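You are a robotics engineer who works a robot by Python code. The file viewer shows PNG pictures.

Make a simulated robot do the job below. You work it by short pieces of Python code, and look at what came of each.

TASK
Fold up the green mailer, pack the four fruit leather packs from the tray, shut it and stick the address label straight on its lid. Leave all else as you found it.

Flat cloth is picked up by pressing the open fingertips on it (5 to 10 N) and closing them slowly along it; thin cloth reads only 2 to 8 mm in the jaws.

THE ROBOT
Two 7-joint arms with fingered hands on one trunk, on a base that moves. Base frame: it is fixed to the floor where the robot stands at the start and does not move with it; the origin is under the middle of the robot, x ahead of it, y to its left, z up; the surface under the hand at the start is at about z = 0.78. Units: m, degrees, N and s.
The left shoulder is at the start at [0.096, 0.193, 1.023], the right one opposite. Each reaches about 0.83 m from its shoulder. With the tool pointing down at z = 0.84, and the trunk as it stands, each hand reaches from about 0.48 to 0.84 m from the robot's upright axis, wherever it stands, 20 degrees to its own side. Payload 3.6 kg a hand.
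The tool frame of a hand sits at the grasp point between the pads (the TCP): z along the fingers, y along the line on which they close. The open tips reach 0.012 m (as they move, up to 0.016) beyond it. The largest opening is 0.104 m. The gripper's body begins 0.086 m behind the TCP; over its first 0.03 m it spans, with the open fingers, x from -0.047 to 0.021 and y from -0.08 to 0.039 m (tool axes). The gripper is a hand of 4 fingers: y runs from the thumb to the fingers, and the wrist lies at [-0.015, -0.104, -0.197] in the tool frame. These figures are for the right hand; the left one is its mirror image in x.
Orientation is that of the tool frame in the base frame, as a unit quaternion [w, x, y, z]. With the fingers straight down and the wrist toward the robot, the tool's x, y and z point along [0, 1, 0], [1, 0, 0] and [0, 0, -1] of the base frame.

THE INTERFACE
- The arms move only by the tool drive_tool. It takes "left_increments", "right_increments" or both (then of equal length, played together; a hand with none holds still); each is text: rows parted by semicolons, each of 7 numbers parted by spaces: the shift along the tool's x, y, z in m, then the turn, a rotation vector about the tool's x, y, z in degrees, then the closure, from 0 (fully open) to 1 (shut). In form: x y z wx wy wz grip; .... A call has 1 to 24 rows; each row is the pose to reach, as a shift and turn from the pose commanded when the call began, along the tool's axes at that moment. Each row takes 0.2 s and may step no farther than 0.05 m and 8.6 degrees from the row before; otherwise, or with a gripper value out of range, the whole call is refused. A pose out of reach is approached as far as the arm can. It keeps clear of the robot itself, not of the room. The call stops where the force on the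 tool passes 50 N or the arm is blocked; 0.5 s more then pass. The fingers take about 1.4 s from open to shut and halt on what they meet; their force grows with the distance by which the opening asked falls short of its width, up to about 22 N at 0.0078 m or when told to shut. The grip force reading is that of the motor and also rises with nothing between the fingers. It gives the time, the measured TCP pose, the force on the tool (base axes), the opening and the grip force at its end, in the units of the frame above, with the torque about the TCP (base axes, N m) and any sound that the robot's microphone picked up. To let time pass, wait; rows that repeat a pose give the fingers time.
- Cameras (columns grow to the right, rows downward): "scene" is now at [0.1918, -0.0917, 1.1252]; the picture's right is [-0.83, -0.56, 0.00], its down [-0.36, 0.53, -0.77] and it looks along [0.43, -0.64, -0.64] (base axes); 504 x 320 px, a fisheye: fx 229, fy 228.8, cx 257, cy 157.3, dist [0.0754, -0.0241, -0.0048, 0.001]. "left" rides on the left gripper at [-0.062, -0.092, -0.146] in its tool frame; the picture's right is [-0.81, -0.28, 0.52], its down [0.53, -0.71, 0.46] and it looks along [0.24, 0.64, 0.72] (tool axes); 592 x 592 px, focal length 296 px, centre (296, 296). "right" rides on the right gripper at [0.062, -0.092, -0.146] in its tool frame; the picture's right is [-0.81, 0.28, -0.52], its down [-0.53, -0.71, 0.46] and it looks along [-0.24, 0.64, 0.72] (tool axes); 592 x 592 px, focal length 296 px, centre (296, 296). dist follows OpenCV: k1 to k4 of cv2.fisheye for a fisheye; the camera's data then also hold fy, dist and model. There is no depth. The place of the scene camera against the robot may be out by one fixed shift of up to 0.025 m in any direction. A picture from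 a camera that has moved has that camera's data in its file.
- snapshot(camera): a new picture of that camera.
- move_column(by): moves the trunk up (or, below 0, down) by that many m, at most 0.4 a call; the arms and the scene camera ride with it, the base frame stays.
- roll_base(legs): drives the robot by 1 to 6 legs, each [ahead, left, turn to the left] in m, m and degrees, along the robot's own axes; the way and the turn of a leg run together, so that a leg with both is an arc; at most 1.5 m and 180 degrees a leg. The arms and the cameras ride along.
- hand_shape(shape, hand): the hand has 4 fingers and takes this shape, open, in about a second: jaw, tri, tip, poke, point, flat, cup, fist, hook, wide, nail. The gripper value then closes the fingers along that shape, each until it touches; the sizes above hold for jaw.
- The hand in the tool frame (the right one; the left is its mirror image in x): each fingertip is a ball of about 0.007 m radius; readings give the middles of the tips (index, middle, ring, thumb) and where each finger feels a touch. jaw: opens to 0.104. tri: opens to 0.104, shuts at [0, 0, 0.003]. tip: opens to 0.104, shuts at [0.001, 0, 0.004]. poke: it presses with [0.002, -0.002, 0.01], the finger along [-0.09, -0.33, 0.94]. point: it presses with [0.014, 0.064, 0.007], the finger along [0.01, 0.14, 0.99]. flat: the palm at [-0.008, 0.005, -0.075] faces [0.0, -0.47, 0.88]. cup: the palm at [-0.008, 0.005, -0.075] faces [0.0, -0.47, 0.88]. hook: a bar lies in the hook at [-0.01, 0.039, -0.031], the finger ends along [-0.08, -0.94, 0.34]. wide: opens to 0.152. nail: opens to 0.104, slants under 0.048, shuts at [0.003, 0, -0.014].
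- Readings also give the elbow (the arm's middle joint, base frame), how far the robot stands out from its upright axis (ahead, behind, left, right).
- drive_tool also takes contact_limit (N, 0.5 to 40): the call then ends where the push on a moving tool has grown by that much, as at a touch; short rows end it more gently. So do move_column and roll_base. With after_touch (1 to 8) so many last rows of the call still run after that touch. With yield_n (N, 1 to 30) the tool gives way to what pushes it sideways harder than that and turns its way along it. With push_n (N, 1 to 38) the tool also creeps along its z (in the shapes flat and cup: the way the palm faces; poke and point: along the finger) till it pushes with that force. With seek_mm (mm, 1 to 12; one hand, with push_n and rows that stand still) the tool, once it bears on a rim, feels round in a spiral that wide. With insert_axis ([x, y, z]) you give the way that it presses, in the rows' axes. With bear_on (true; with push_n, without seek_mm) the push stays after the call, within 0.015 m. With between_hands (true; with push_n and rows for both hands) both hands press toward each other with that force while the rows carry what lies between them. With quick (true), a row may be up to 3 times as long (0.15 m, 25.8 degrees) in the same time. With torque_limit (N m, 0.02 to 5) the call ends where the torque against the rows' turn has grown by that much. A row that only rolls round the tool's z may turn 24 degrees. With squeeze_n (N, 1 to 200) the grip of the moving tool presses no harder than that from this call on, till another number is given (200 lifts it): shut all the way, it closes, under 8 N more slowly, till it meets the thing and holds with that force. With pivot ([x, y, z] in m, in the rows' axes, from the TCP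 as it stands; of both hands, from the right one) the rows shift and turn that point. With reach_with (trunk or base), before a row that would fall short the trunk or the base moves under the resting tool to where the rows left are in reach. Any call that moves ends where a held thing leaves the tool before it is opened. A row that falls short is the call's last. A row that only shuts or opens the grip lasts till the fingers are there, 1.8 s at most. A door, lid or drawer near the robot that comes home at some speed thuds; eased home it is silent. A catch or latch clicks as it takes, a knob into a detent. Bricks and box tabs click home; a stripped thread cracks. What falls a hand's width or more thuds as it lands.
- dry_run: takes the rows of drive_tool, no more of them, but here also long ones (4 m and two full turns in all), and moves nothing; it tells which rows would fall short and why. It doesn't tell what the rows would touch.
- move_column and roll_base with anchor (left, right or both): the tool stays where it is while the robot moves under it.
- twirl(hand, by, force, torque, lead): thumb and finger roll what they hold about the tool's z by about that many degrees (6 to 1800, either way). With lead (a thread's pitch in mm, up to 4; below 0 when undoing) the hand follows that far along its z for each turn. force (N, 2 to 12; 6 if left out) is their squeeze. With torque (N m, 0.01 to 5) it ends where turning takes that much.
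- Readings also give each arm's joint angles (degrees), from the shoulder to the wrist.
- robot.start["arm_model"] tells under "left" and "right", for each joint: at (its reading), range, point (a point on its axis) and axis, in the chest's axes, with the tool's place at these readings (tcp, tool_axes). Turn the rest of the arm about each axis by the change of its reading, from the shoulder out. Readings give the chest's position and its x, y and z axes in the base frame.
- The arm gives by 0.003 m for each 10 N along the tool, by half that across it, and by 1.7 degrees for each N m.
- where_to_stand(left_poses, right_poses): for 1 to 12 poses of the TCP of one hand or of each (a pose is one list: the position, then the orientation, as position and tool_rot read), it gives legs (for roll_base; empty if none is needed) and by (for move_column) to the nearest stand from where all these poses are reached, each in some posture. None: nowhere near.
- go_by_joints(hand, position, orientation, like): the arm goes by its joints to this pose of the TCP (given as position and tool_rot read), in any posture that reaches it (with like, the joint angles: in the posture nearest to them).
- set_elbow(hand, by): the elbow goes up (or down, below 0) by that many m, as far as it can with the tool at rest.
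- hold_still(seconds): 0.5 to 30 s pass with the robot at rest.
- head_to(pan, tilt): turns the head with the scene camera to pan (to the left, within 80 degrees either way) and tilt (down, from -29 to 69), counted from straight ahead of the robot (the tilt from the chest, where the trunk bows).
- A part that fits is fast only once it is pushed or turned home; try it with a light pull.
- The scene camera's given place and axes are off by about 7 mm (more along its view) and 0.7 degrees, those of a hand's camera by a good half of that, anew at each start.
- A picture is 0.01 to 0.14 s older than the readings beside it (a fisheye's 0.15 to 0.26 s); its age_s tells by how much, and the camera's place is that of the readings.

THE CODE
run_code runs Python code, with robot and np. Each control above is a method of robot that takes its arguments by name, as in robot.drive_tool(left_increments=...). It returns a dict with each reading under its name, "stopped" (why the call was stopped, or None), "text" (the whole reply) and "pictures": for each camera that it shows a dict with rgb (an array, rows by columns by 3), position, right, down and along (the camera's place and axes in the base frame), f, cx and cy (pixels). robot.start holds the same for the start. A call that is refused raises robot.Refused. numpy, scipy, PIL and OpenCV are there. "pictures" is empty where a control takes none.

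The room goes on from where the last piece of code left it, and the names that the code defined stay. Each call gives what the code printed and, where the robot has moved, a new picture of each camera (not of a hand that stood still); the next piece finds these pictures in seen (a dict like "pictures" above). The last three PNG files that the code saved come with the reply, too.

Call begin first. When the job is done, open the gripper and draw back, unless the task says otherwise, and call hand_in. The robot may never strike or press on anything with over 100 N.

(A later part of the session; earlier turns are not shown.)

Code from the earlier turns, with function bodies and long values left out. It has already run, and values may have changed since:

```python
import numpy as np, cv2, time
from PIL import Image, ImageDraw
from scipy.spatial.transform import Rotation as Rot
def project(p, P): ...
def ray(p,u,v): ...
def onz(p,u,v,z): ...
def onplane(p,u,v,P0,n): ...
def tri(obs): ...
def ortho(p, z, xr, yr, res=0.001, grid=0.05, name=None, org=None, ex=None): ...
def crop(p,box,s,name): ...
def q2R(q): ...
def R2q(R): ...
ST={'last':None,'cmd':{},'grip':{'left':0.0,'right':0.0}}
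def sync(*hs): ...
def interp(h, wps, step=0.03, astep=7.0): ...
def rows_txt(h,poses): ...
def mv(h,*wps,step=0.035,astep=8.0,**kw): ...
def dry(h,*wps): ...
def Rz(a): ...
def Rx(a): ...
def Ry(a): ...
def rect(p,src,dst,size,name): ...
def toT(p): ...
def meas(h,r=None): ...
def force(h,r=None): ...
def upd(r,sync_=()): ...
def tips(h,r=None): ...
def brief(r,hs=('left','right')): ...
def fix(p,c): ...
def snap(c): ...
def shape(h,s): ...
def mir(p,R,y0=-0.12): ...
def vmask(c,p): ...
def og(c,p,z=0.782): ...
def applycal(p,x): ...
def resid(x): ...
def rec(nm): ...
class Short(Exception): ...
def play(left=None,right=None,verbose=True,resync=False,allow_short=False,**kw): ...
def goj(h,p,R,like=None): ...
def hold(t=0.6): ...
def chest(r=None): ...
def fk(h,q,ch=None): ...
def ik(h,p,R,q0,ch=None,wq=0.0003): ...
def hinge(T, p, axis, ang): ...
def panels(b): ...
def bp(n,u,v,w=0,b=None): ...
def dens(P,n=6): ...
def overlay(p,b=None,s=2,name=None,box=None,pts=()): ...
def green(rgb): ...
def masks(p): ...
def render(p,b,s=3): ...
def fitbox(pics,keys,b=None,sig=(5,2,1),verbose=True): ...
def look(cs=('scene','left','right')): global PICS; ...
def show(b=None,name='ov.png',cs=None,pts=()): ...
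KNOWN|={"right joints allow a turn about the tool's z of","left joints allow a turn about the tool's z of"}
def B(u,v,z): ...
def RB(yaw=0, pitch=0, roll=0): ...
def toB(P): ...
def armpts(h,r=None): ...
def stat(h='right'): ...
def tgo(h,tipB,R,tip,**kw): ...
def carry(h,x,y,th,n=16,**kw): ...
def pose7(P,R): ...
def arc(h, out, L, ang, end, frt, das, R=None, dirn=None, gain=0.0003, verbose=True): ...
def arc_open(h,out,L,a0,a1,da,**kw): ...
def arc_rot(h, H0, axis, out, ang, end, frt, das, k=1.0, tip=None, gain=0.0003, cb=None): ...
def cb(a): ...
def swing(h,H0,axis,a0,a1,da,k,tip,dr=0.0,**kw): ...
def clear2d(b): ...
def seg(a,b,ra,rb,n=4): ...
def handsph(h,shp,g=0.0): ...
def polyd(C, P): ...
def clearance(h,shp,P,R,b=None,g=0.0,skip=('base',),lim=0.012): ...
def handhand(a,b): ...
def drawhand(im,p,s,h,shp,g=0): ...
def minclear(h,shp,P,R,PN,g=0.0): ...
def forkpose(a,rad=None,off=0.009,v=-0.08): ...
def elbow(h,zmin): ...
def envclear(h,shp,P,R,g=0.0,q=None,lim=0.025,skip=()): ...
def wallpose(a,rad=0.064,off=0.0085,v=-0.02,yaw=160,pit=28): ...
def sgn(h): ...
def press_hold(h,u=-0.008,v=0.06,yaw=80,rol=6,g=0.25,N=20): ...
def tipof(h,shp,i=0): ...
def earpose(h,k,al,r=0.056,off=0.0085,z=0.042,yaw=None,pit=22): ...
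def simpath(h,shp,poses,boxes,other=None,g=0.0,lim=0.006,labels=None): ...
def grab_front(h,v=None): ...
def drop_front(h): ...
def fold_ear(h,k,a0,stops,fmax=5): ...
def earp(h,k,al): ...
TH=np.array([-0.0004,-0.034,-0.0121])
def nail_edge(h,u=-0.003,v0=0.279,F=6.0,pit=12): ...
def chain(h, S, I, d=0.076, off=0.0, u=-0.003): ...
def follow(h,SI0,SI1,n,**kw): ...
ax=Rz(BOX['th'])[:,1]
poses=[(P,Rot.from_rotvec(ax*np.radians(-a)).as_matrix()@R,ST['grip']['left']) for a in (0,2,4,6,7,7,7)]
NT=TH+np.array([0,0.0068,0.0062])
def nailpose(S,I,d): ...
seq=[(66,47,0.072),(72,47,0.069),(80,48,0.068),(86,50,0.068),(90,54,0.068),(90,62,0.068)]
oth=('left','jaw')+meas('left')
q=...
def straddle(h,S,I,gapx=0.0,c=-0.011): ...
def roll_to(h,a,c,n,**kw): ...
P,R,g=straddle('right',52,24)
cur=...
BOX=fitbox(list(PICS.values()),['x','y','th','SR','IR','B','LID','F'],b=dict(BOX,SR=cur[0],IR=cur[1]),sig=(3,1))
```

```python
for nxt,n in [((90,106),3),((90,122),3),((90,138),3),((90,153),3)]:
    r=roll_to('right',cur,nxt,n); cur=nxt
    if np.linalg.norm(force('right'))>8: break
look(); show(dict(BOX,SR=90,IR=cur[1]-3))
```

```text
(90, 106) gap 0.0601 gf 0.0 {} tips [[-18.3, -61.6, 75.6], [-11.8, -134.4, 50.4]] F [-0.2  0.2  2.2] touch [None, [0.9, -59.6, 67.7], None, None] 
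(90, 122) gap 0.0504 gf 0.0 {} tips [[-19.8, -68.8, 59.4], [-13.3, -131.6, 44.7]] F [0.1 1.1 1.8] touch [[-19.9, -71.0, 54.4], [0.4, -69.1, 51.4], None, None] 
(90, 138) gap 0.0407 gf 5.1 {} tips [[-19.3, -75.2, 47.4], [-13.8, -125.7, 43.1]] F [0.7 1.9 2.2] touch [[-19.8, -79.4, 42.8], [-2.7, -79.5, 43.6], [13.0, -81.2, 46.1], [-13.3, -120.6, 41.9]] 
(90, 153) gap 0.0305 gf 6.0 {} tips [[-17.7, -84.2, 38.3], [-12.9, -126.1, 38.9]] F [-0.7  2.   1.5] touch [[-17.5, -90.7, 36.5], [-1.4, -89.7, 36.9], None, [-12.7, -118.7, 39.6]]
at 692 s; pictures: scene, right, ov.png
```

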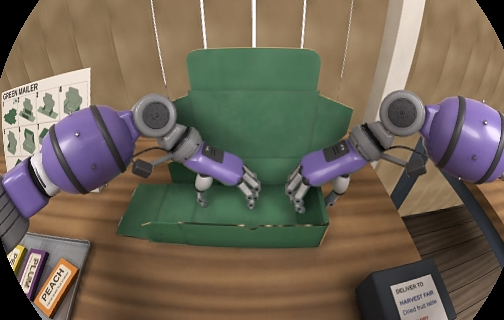

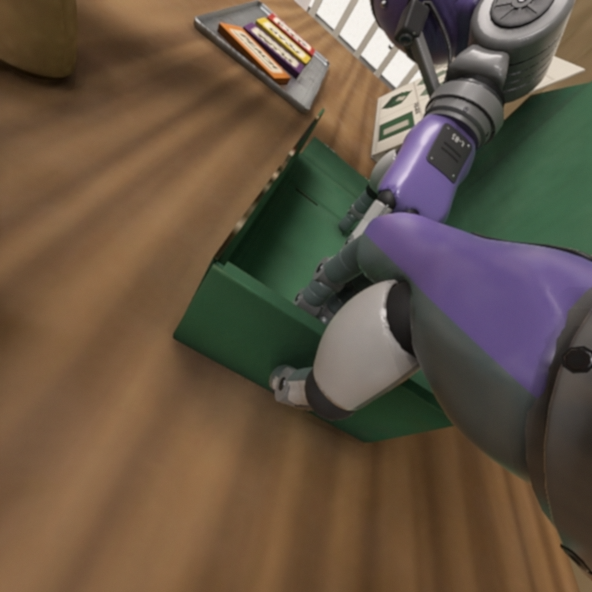

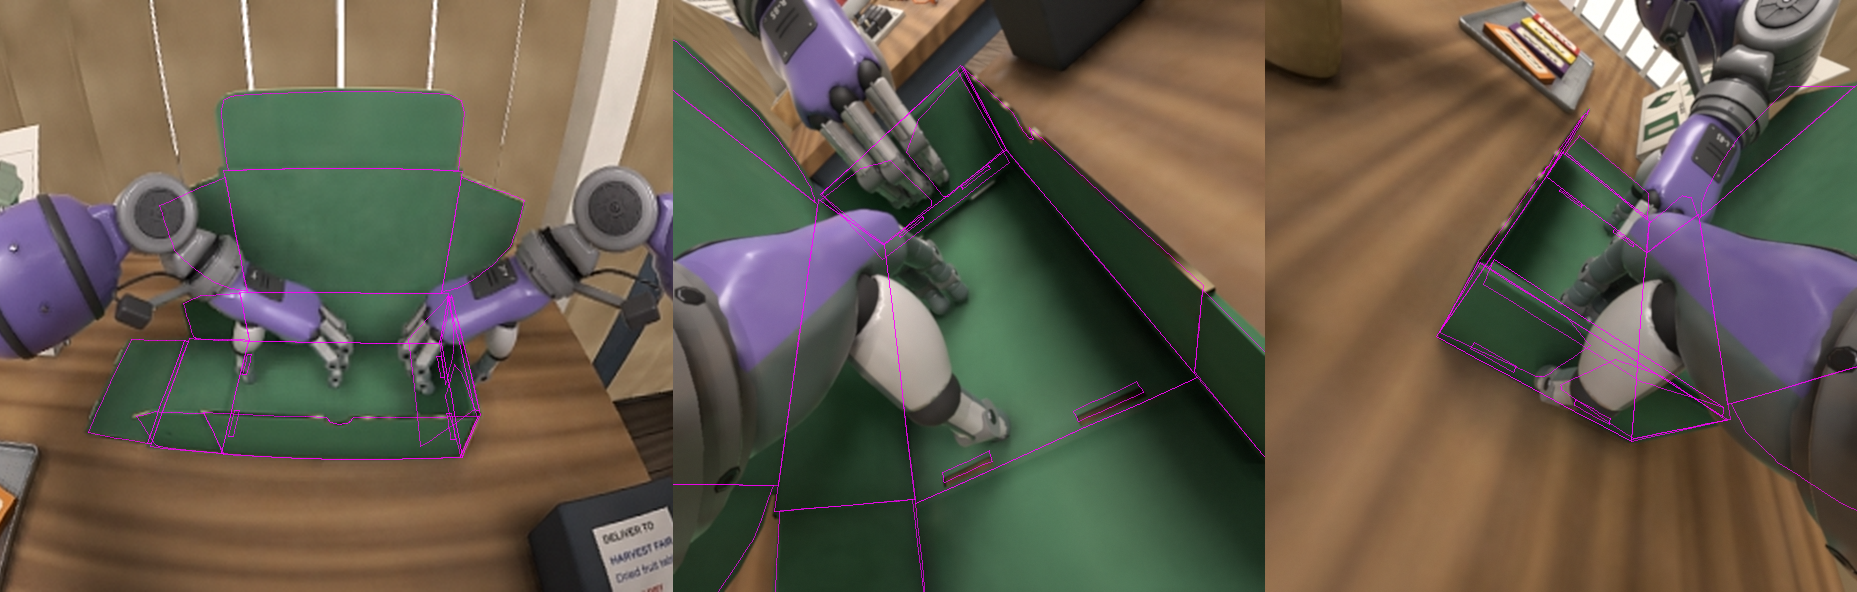

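```python
def extra(r): print({k:r[k] for k in r if k not in KNOWN and 'touch' not in k and 'mean' not in k})
for nxt,n in [((90,165),3),((90,178),3)]:
    r=roll_to('right',cur,nxt,n); cur=nxt; extra(r)
P,R=ST['cmd']['right']; Pb=toB(P); print(Pb)
r=mv('right',(B(Pb[0],-0.1165,Pb[2]),R,1.0),(None,None,1.0),(None,None,1.0),verbose=False); extra(r); print(r['right_finger_gap'],r['right_grip_force']); stat()
look(); show(dict(BOX,SR=90,IR=180))
```

```text
(90, 165) gap 0.0243 gf 14.5 {} tips [[-18.1, -92.3, 34.8], [-13.4, -124.6, 37.0]] F [1.1 5.5 4.3] touch [[-18.3, -96.4, 34.3], [-1.4, -95.8, 35.3], [15.0, -96.7, 36.7], [-13.6, -119.6, 38.4]] 
{'left_still pressing with': 20}
(90, 178) gap 0.0227 gf 21.9 {} tips [[-19.2, -93.7, 34.5], [-13.4, -126.3, 37.0]] F [-0.3 12.6  8.8] touch [[-19.0, -97.0, 33.0], [-0.9, -97.8, 33.3], [13.8, -98.1, 36.9], [-13.1, -121.6, 38.1]] 
{'left_still pressing with': 20}
[-0.011      -0.11687453  0.03366348]
{'left_still pressing with': 20}
0.0227 22.2
tips [[-19.2, -93.7, 34.5], [-13.4, -126.3, 37.0]] F [-0.7 12.8  9.1] touch [[-19.0, -97.5, 33.1], [-1.8, -97.4, 32.1], [13.5, -97.7, 36.6], [-13.2, -122.0, 37.8]]
at 695 s; pictures: scene, right, ov.png
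```

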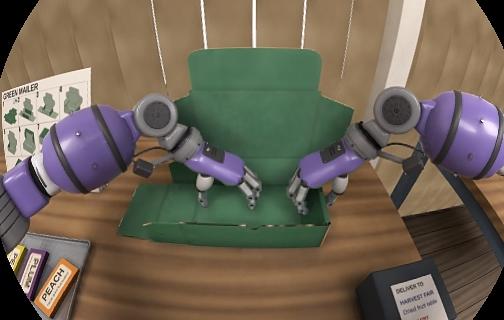

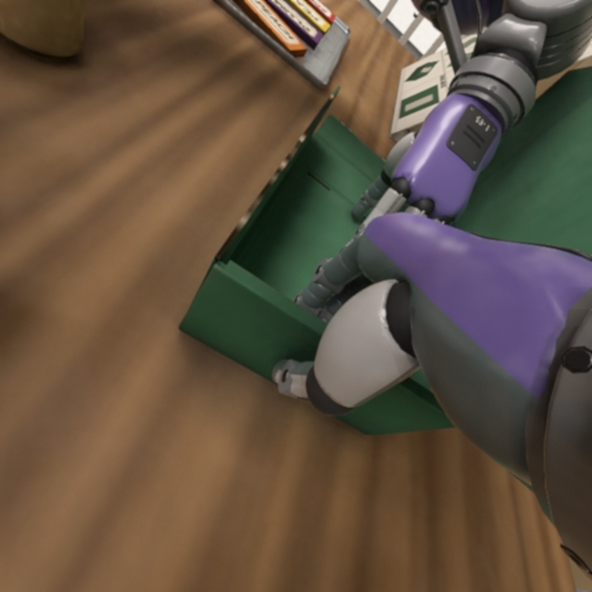

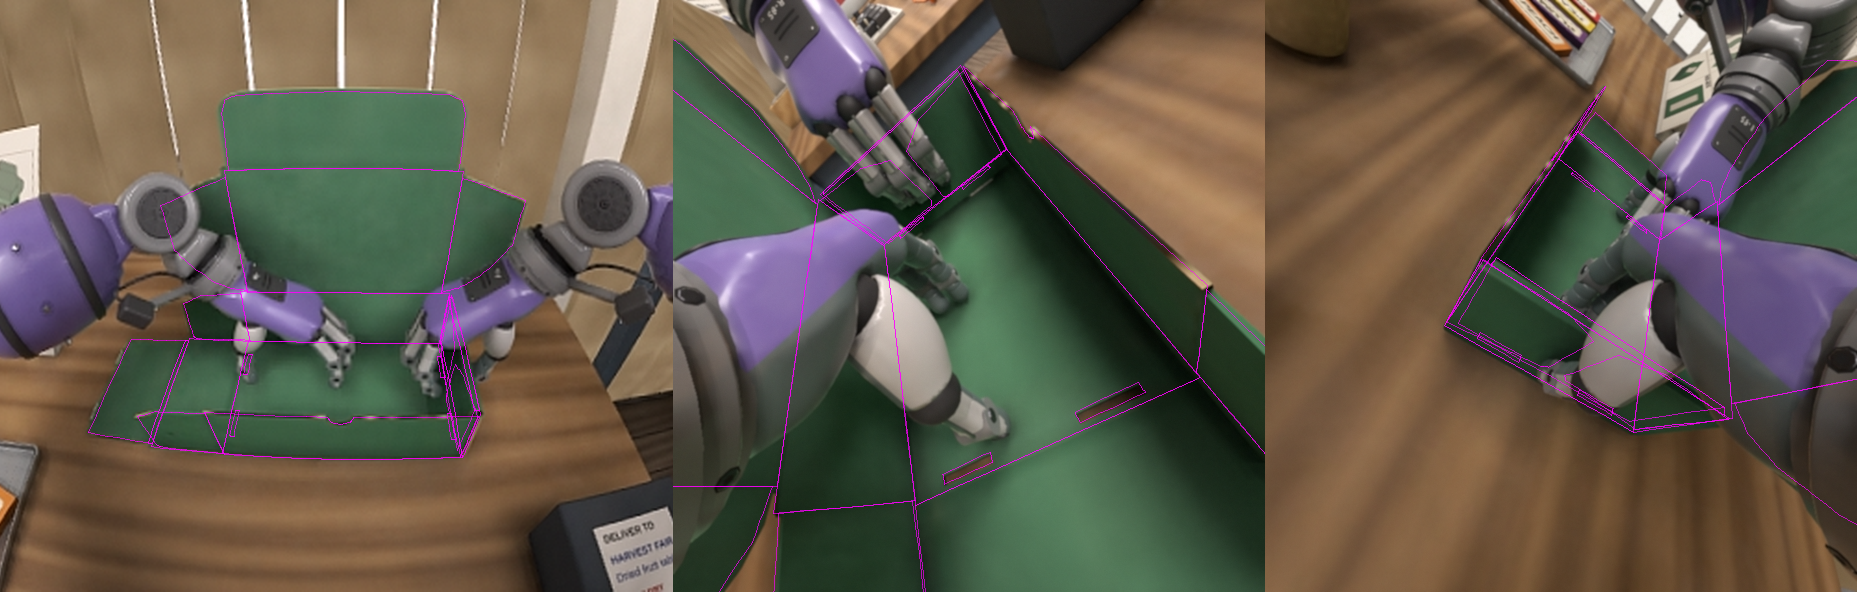

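```python
def zoom(c,ctr,half=70,s=6,b=None):
    p=PICS[c]; uv=project(p,ctr).astype(int); box=(uv[0]-half,uv[1]-half,uv[0]+half,uv[1]+half)
    im=Image.fromarray(np.clip(255*(p['rgb']/255.)**0.55*1.15,0,255).astype(np.uint8)).crop(box).resize((2*half*s,2*half*s),Image.LANCZOS)
    if b is not None:
        q=dict(p); q['rgb']=np.clip(255*(p['rgb']/255.)**0.55*1.15,0,255).astype(np.uint8); im=overlay(q,b,s=s,box=box)
    return np.array(im)
Image.fromarray(np.hstack([zoom('left',B(-0.02,-0.11,0.035),90,5),zoom('left',B(-0.02,-0.11,0.035),90,5,dict(BOX,SR=90,IR=160))])).save('a.png')
```

```text
at 695 s; pictures: a.png
```

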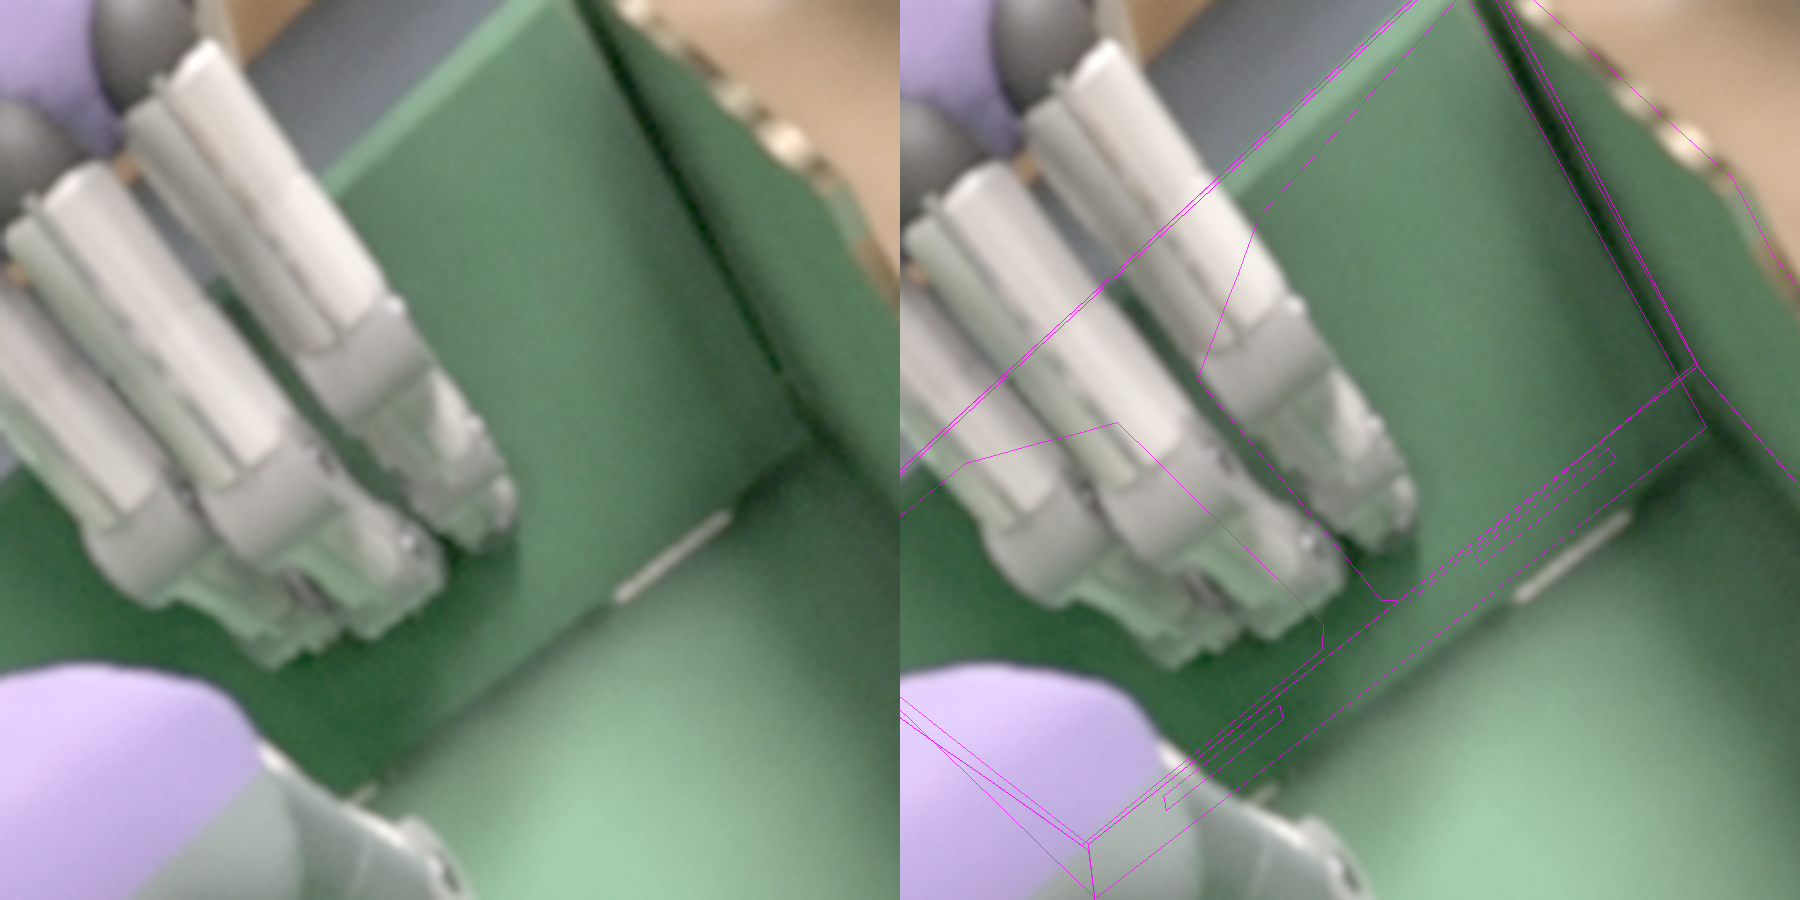

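```python
def rep(r,h='right'):
    print('gap',r[h+'_finger_gap'],'gf',r[h+'_grip_force'],{k:r[k] for k in r if k not in KNOWN and 'touch' not in k and 'mean' not in k and 'pressing' not in k},end=' '); stat(h)
Pb=toB(ST['cmd']['right'][0]); print(Pb,toB(meas('right')[0]))
for v,z,ph in [(-0.113,0.036,-2),(-0.111,0.038,1),(-0.111,0.039,5),(-0.112,0.040,10),(-0.113,0.040,15)]:
    r=mv('right',(B(Pb[0],v,z),RB(90,ph),1.0),step=0.002,astep=2,verbose=False); rep(r)
    if r['right_finger_gap']<0.010: break
look(); Image.fromarray(np.hstack([zoom('left',B(-0.02,-0.11,0.035),90,4),zoom('left',B(-0.02,-0.11,0.035),90,4,dict(BOX,SR=90,IR=180))])).save('a.png')
```

```text
[-0.011      -0.1165      0.03366348] [-0.01334445 -0.11338542  0.0391    ]
gap 0.0227 gf 21.5 {} tips [[-19.8, -93.5, 34.4], [-13.3, -125.8, 36.9]] F [-1.   6.9  7.5] touch [[-19.6, -97.9, 33.4], [-1.6, -97.6, 34.0], [13.1, -98.8, 36.9], [-13.3, -120.6, 38.4]] 
gap 0.0225 gf 21.9 {} tips [[-19.3, -93.4, 36.4], [-13.5, -125.6, 36.4]] F [0.4 2.7 3.1] touch [[-20.0, -98.4, 33.6], [-2.6, -98.3, 34.7], [14.2, -98.8, 36.3], [-13.9, -121.1, 37.3]] 
gap 0.019 gf 21.7 {} tips [[-20.0, -96.3, 36.8], [-13.4, -125.0, 37.0]] F [-1.6 -0.8  1.7] touch [[-19.5, -100.5, 34.8], [-2.3, -100.8, 35.1], [14.7, -101.7, 39.0], [-13.0, -121.9, 35.9]] 
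gap 0.0175 gf 22.3 {} tips [[-18.0, -97.3, 38.1], [-12.0, -124.3, 36.0]] F [-0.2 -1.8 -1. ] touch [[-18.3, -101.5, 36.8], [-2.2, -101.6, 37.2], [14.4, -102.6, 40.3], [-13.0, -119.9, 35.4]] 
gap 0.017 gf 21.8 {} tips [[-17.5, -100.4, 39.5], [-12.0, -126.2, 35.6]] F [-1.2 -2.4 -3.1] touch [[-18.4, -105.3, 39.4], [-1.5, -104.9, 39.3], [14.4, -105.8, 41.4], [-12.2, -120.6, 36.2]]
at 700 s; pictures: scene, right, a.png
```

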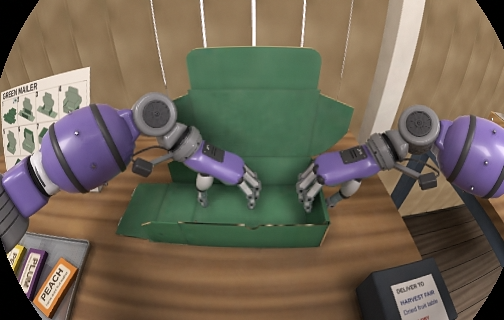

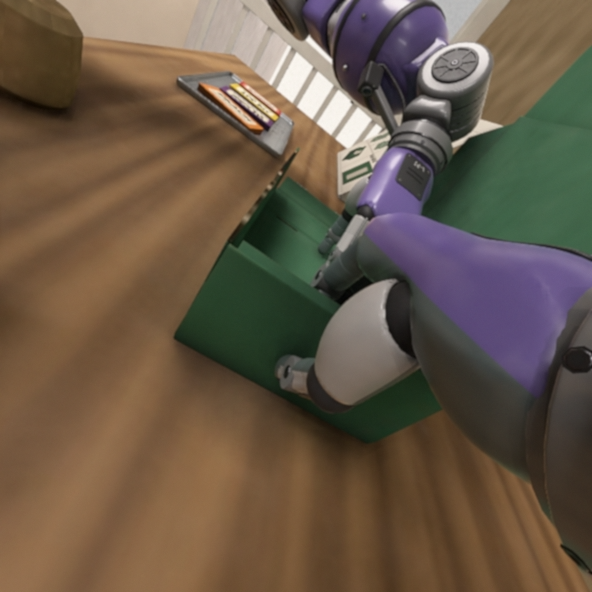

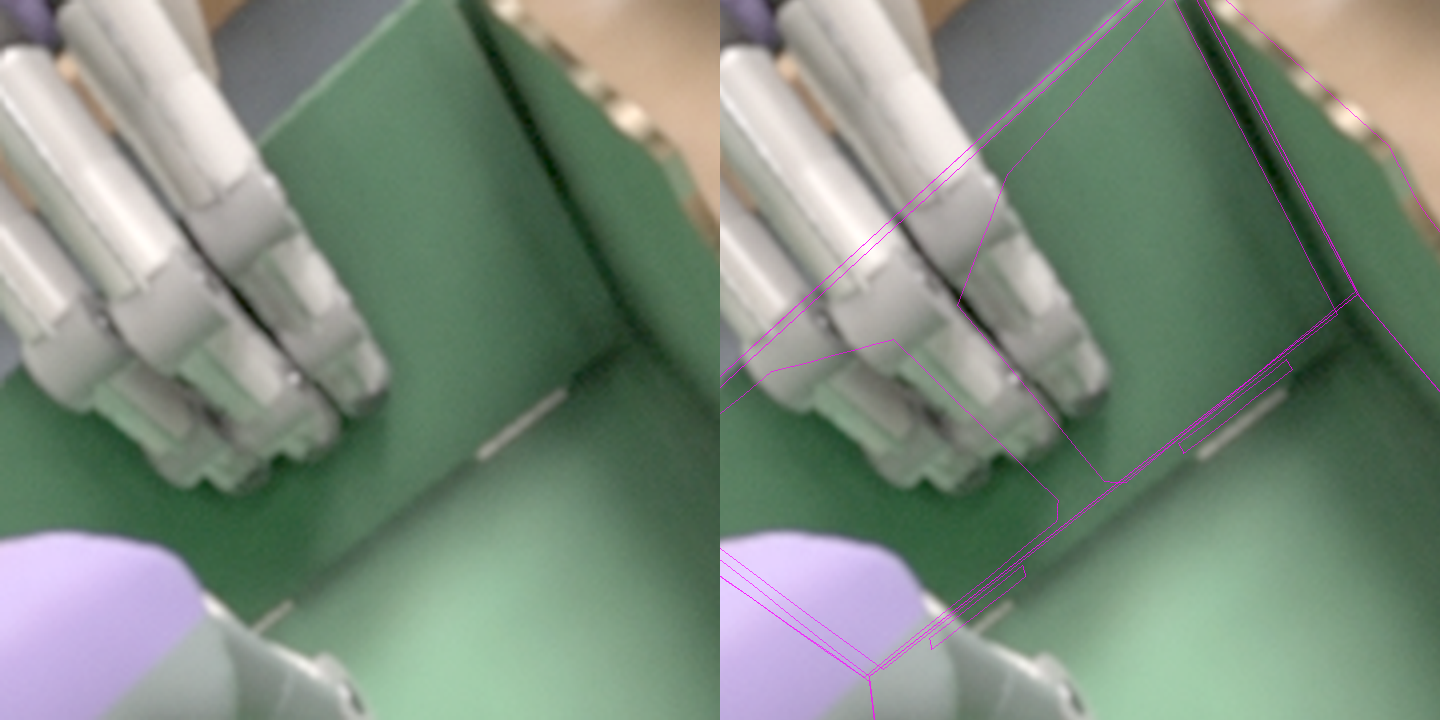

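```python
r=mv('right',(B(Pb[0],-0.106,0.038),RB(90,8),0.70),step=0.003,astep=3,verbose=False); rep(r); sync('right')
r=mv('right',(B(Pb[0],-0.103,0.020),RB(90,0),0.66),step=0.004,astep=3,verbose=False); rep(r)
for v,z,ph,g in [(-0.108,0.021,2,0.80),(-0.111,0.022,6,1.0),(-0.113,0.023,11,1.0),(-0.115,0.023,15,1.0)]:
    r=mv('right',(B(Pb[0],v,z),RB(90,ph),g),(None,None,g),step=0.002,astep=2,verbose=False); rep(r)
    if r['right_finger_gap']<0.0095: break
look(); Image.fromarray(np.hstack([zoom('left',B(-0.02,-0.11,0.035),90,4),zoom('left',B(-0.02,-0.11,0.035),90,4,dict(BOX,SR=90,IR=180))])).save('a.png')
```

```text
gap 0.0288 gf 0.0 {} tips [[-19.3, -88.0, 37.5], [-12.1, -126.2, 33.9]] F [-0.3 -2.   1.7] touch [None, None, None, [-13.0, -119.4, 33.3]] 
gap 0.0369 gf 0.1 {} tips [[-15.9, -77.1, 15.3], [-9.8, -127.8, 16.6]] F [ 0.1  0.5 -0.1] touch None 
gap 0.0246 gf 15.7 {} tips [[-16.7, -92.1, 17.8], [-11.4, -128.5, 18.0]] F [-1.1  0.3 -0.4] touch None 
gap 0.0135 gf 21.7 {} tips [[-15.2, -99.5, 18.5], [-9.4, -124.1, 16.9]] F [-0.3 -0.6 -0.3] touch [[-14.8, -104.6, 17.8], [-0.6, -104.9, 18.1], [17.1, -104.5, 21.6], [-10.3, -119.8, 18.2]] 
gap 0.0088 gf 22.1 {} tips [[-16.6, -104.5, 21.3], [-12.6, -122.9, 19.7]] F [-0.8 -1.5  0. ] touch [[-16.7, -108.5, 20.2], [-1.4, -109.6, 22.0], [16.5, -108.6, 25.4], [-11.7, -117.3, 19.7]]
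at 707 s; pictures: scene, right, a.png
```

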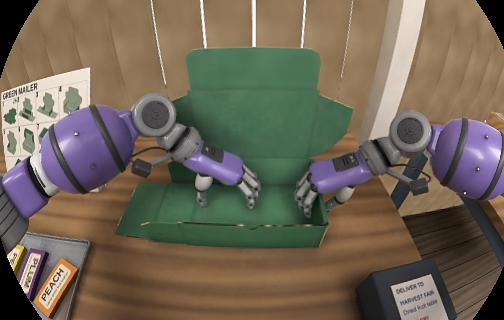

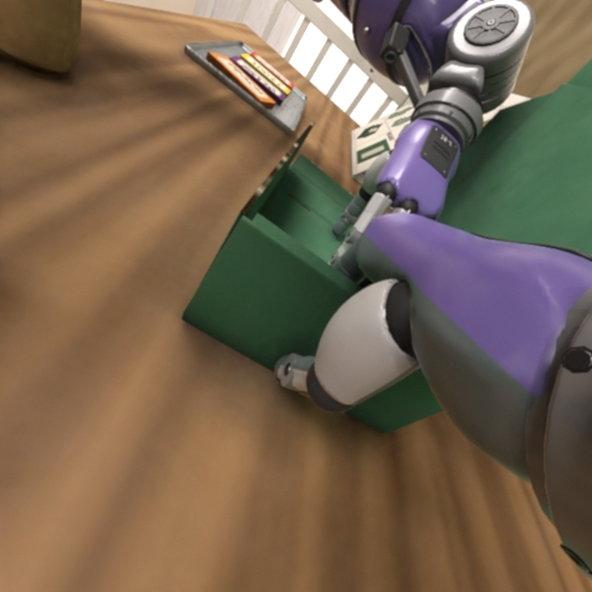

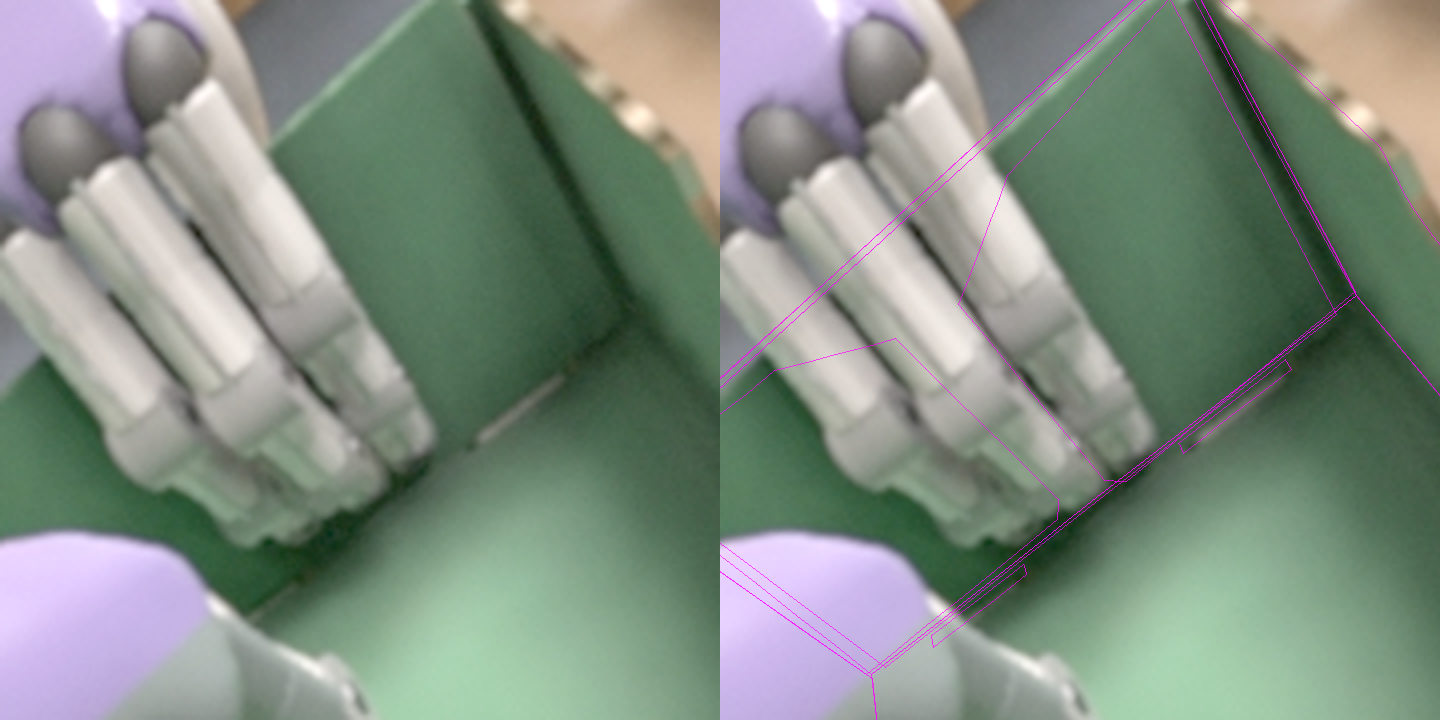

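```python
BOX.update(SR=90,IR=178)
look(); show(BOX)
Image.fromarray(np.hstack([PICS['left']['rgb'],PICS['right']['rgb']])).resize((1894,947),Image.LANCZOS).save('raw.png')
crop(PICS['scene'],(100,40,420,320),4,'sc.png')
```

```text
at 707 s; pictures: ov.png, raw.png, sc.png
```

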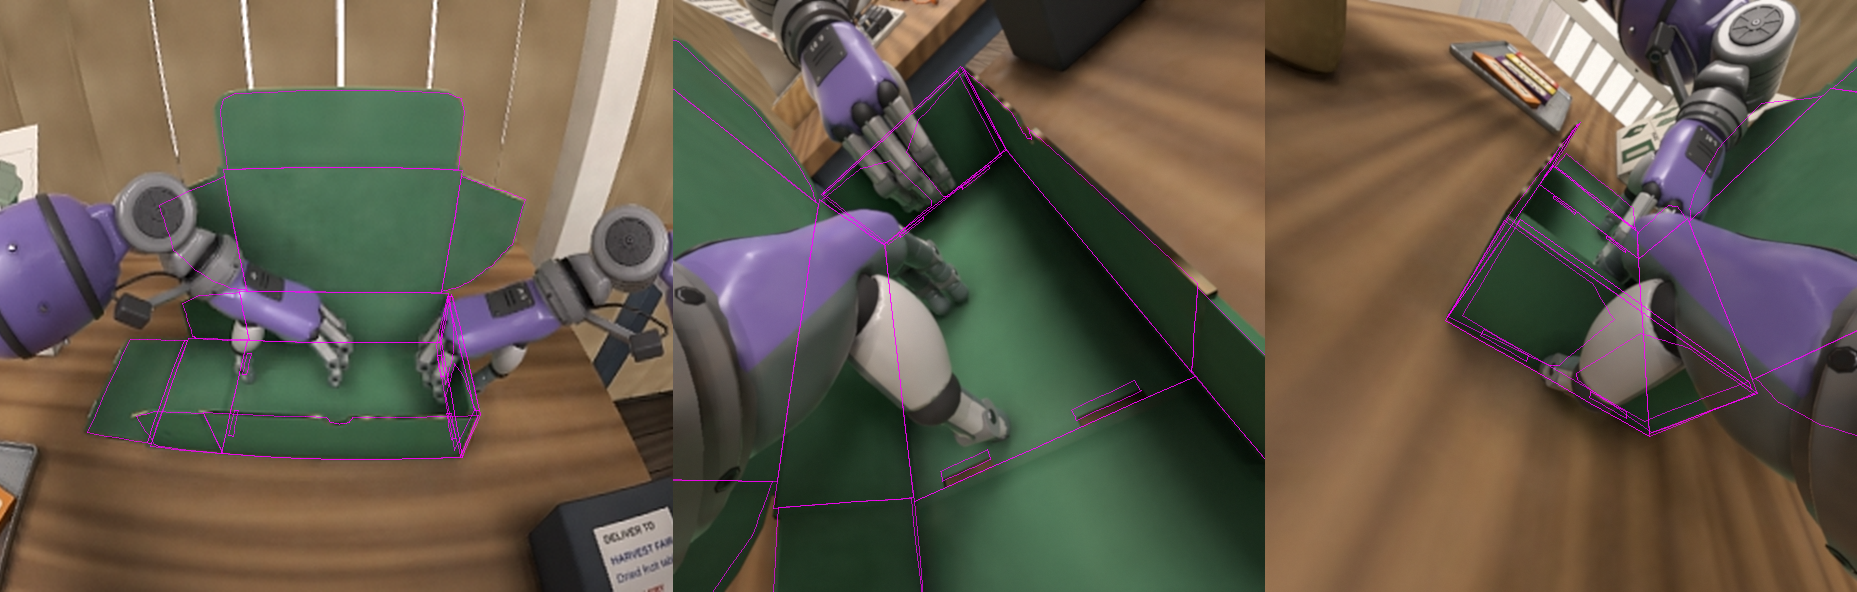

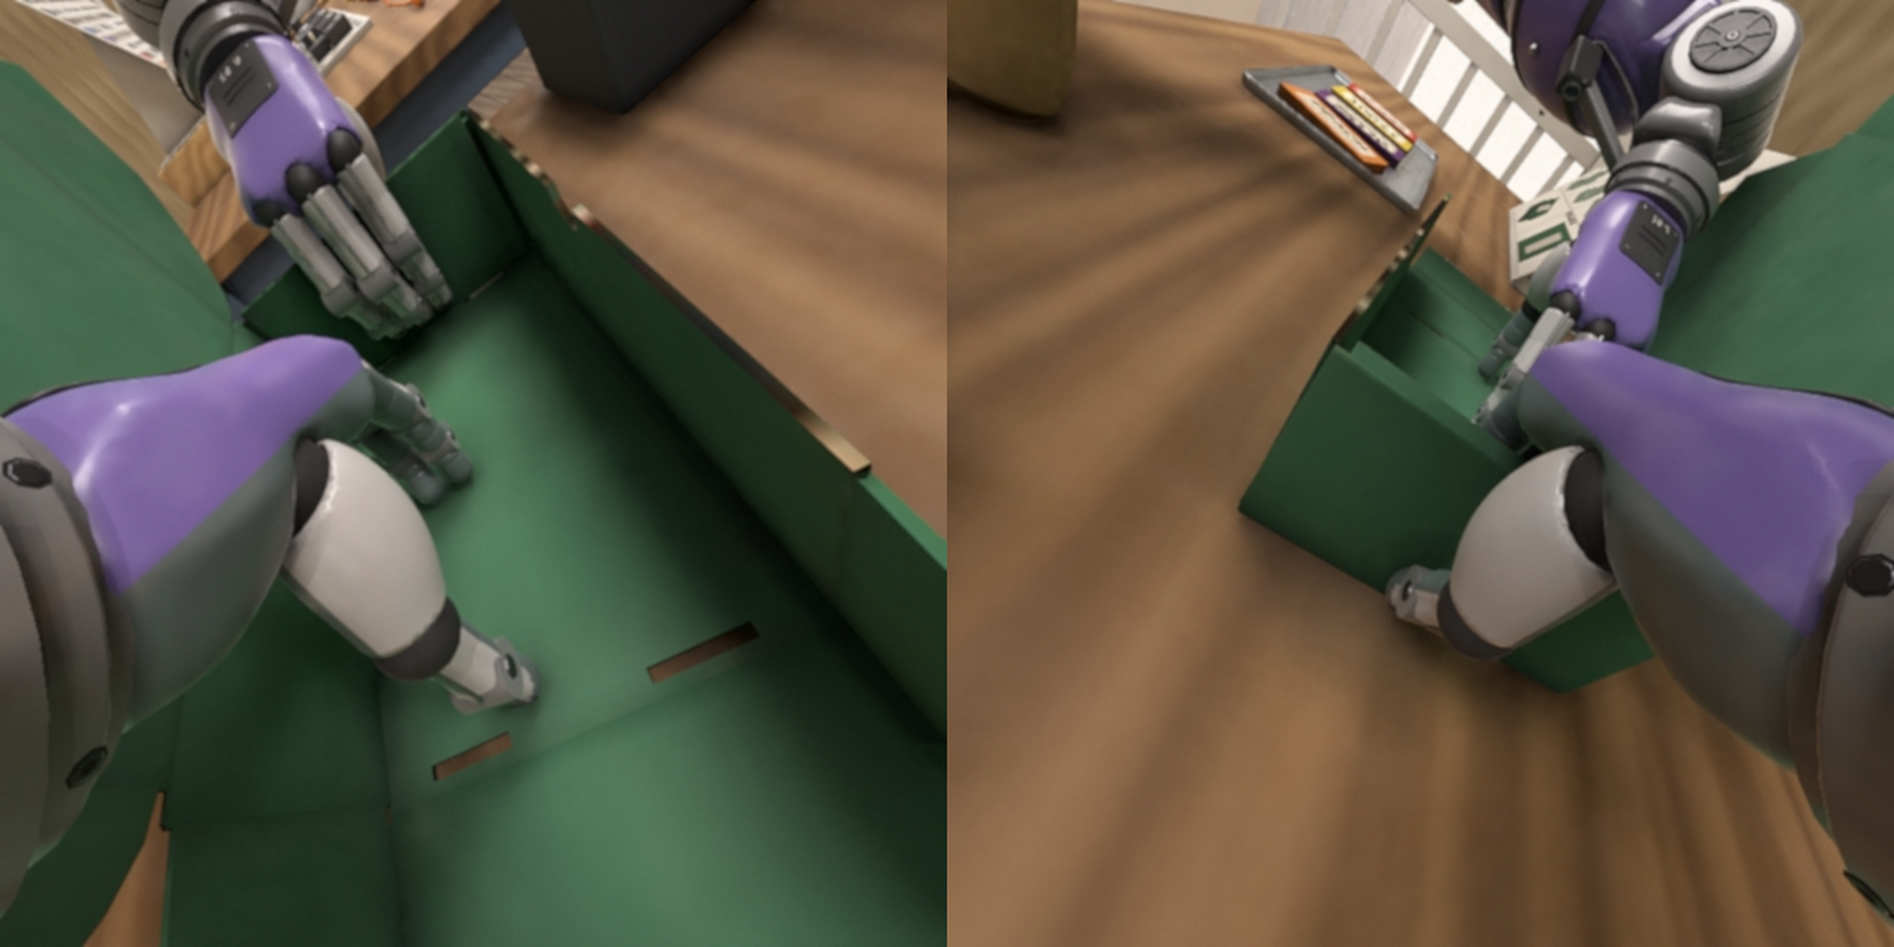

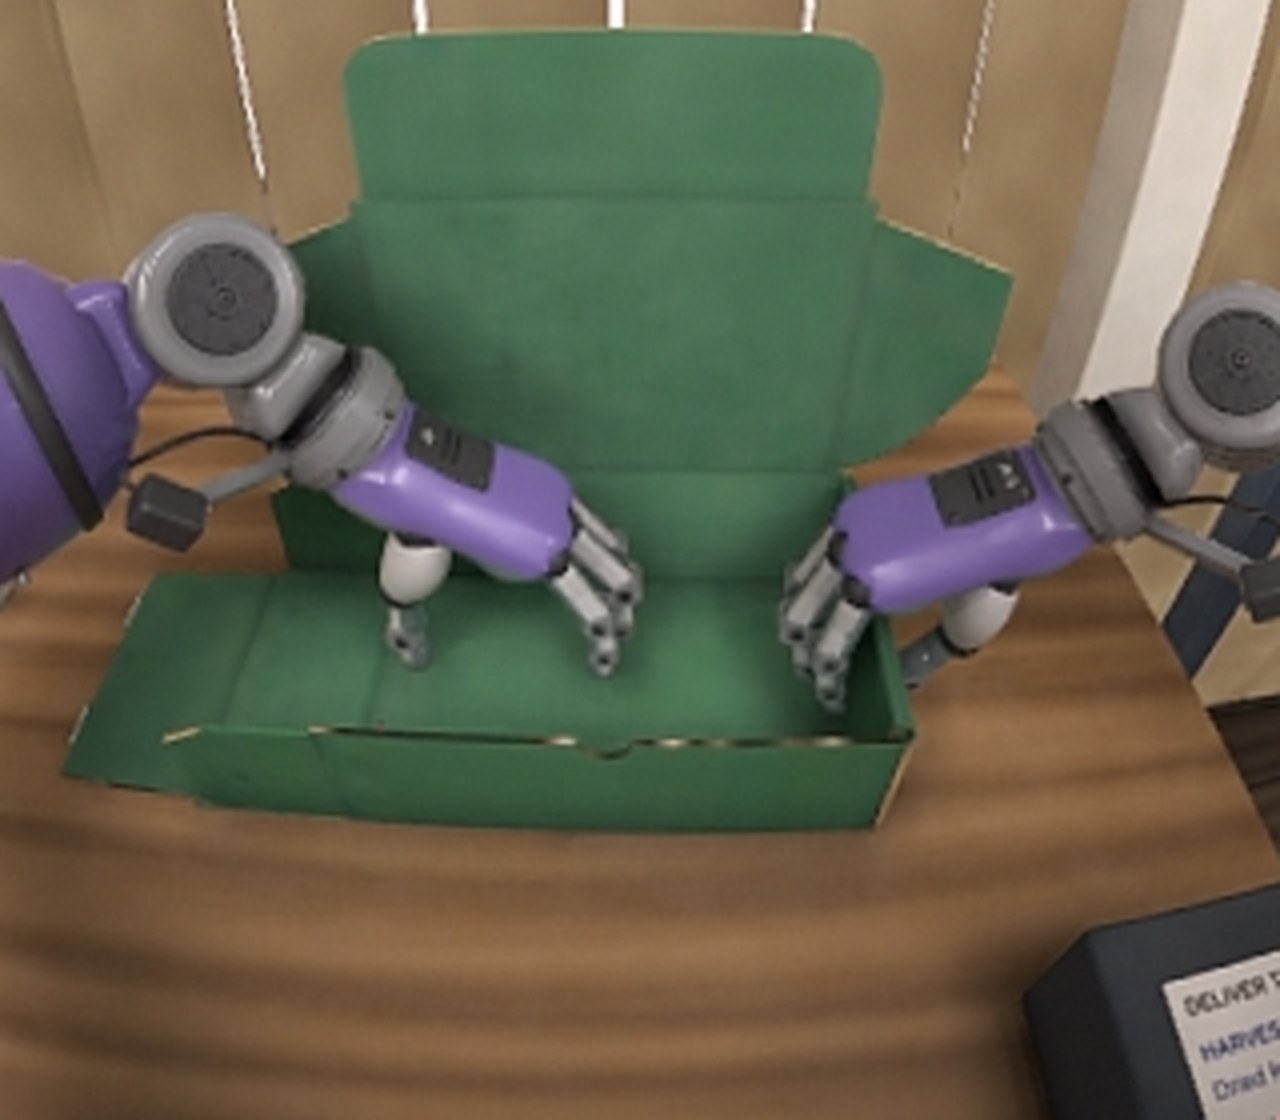

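```python
print(ST['last']['text'])
Image.fromarray(zoom('left',B(-0.03,-0.113,0.01),60,8)).save('z.png')
```

```text
clock: 706.5
left_position: [0.6338, -0.3565, 0.7948]
left_tool_rot: [0.008, 0.973, -0.231, 0.007]
left_force: [0.2, 1.0, 19.6]
left_still pressing with: 20
left_moment: [-0.11, -0.01, 0.03]
left_finger_gap: 0.076
left_grip_force: 0.1
left_shape: jaw
left_fingertips: [[-0.0063, 0.0458, 0.0039], [0.0114, 0.0463, 0.0037], [0.0269, 0.046, -0.0008], [0.0002, -0.0469, 0.0032]]
left_touch: [-, [0.0064, 0.0465, 0.0118], -, [-0.0049, -0.0521, 0.0113]]
left_joint angles: [105.7, 33.8, -76.6, 86.9, 101.5, -64.7, -49.4]
left_elbow: [0.5837, 0.0007, 0.9866]
right_position: [0.5281, -0.4954, 0.8025]
right_tool_rot: [0.024, 0.243, 0.965, 0.092]
right_force: [-1.4, -1.0, 0.0]
right_moment: [-0.08, 0.03, 0.06]
right_finger_gap: 0.0088
right_grip_force: 22.1
right_shape: jaw
right_fingertips: [[0.0042, 0.0084, 0.0028], [-0.0107, 0.0092, 0.0031], [-0.0282, 0.0098, -0.0009], [0.0003, -0.0099, 0.0009]]
right_touch: [[0.0043, 0.0043, 0.0032], [-0.011, 0.0035, 0.0012], [-0.0289, 0.0051, -0.0019], [-0.0006, -0.0045, 0.002]]
right_joint angles: [105.3, 59.9, -82.4, 102.3, 118.1, -50.9, -58.1]
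right_elbow: [0.195, -0.6969, 1.0152]
right joints allow a turn about the tool's z of: [30.0, -140.0]
trunk travel left (down, up): [-0.298, 0.238]
robot x, y, heading: [0.1262, -0.1818, -22.4]
stands out: [0.604, 0.285, 0.415, 0.517]
chest position: [0.1942, -0.2097, 1.0805]
chest axes: [[0.7641, -0.3151, -0.5629], [0.3813, 0.9244, 0.0002], [0.5203, -0.2148, 0.8265]]
head pan, tilt: [-5.0, 40.1]
at 707 s; pictures: z.png
```

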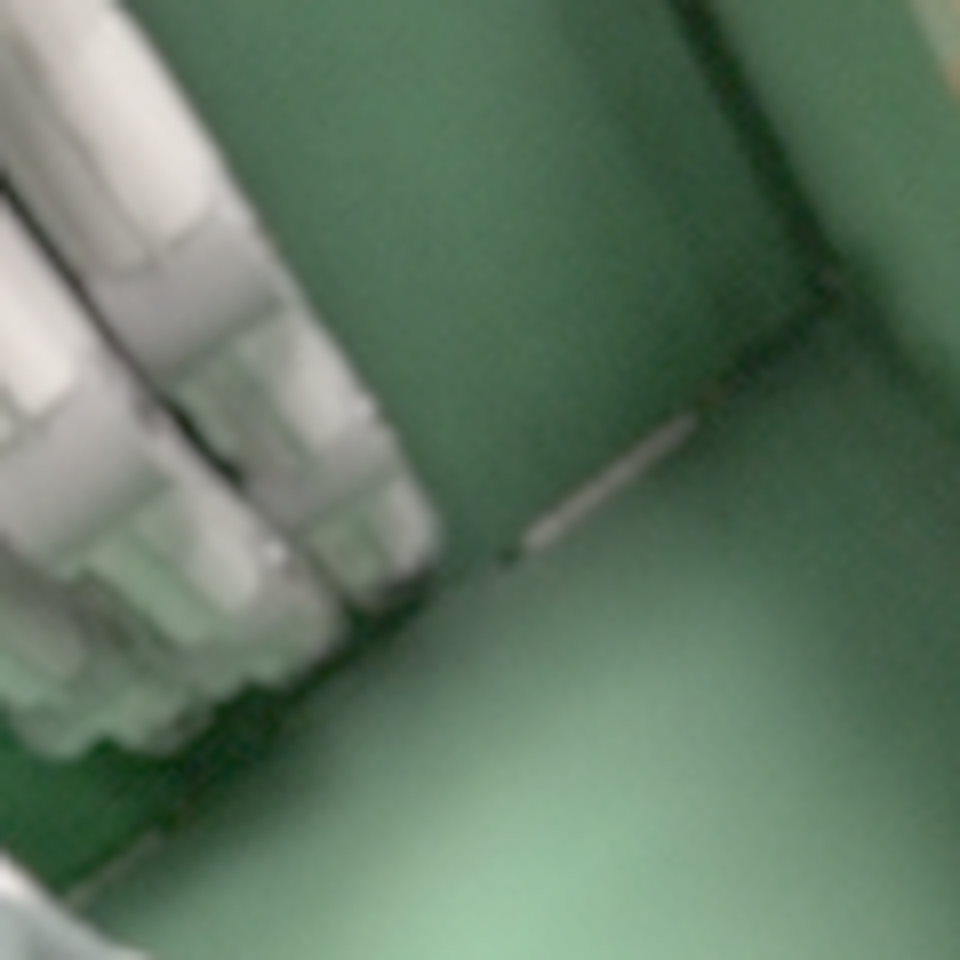

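```python
stat('right'); print(toB(ST['cmd']['right'][0]))
r=mv('right',(B(-0.011,-0.114,0.023),RB(90,13),1.0),verbose=False); rep(r)
r=mv('right',(B(-0.011,-0.115,0.023),RB(90,15),1.0),verbose=False); rep(r)
r=mv('right',(B(-0.011,-0.116,0.023),RB(90,15),1.0),verbose=False); rep(r)
look(); Image.fromarray(np.hstack([zoom('left',B(-0.03,-0.113,0.01),60,8),zoom('scene',B(0,-0.113,0.04),40,12)])).save('z.png')
```

```text
tips [[-16.6, -104.5, 21.3], [-12.6, -122.9, 19.7]] F [-0.8 -1.5  0. ] touch [[-16.7, -108.5, 20.2], [-1.4, -109.6, 22.0], [16.5, -108.6, 25.4], [-11.7, -117.3, 19.7]] 
[-0.011 -0.113  0.023]
gap 0.0086 gf 21.8 {} tips [[-15.6, -103.5, 20.8], [-11.5, -121.8, 18.6]] F [ 0.7  1.5 -2.2] touch [[-15.3, -107.5, 19.9], [-0.1, -107.1, 20.9], [15.5, -107.8, 25.0], [-11.5, -116.2, 18.1]] 
gap 0.0081 gf 22.0 {} tips [[-18.7, -103.1, 20.8], [-11.8, -122.4, 18.9]] F [ 0.8  3.5 -1.5] touch [[-19.5, -108.2, 20.3], [-1.1, -107.1, 21.2], [15.7, -107.3, 25.4], [-12.0, -115.9, 17.9]] 
gap 0.008 gf 22.2 {} tips [[-18.2, -105.2, 21.9], [-12.0, -125.2, 19.7]] F [ 0.4  6.1 -1.8] touch [[-17.7, -109.3, 20.6], [-1.3, -109.9, 21.8], [16.5, -109.7, 26.4], [-12.0, -119.7, 18.6]]
at 709 s; pictures: scene, right, z.png
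```

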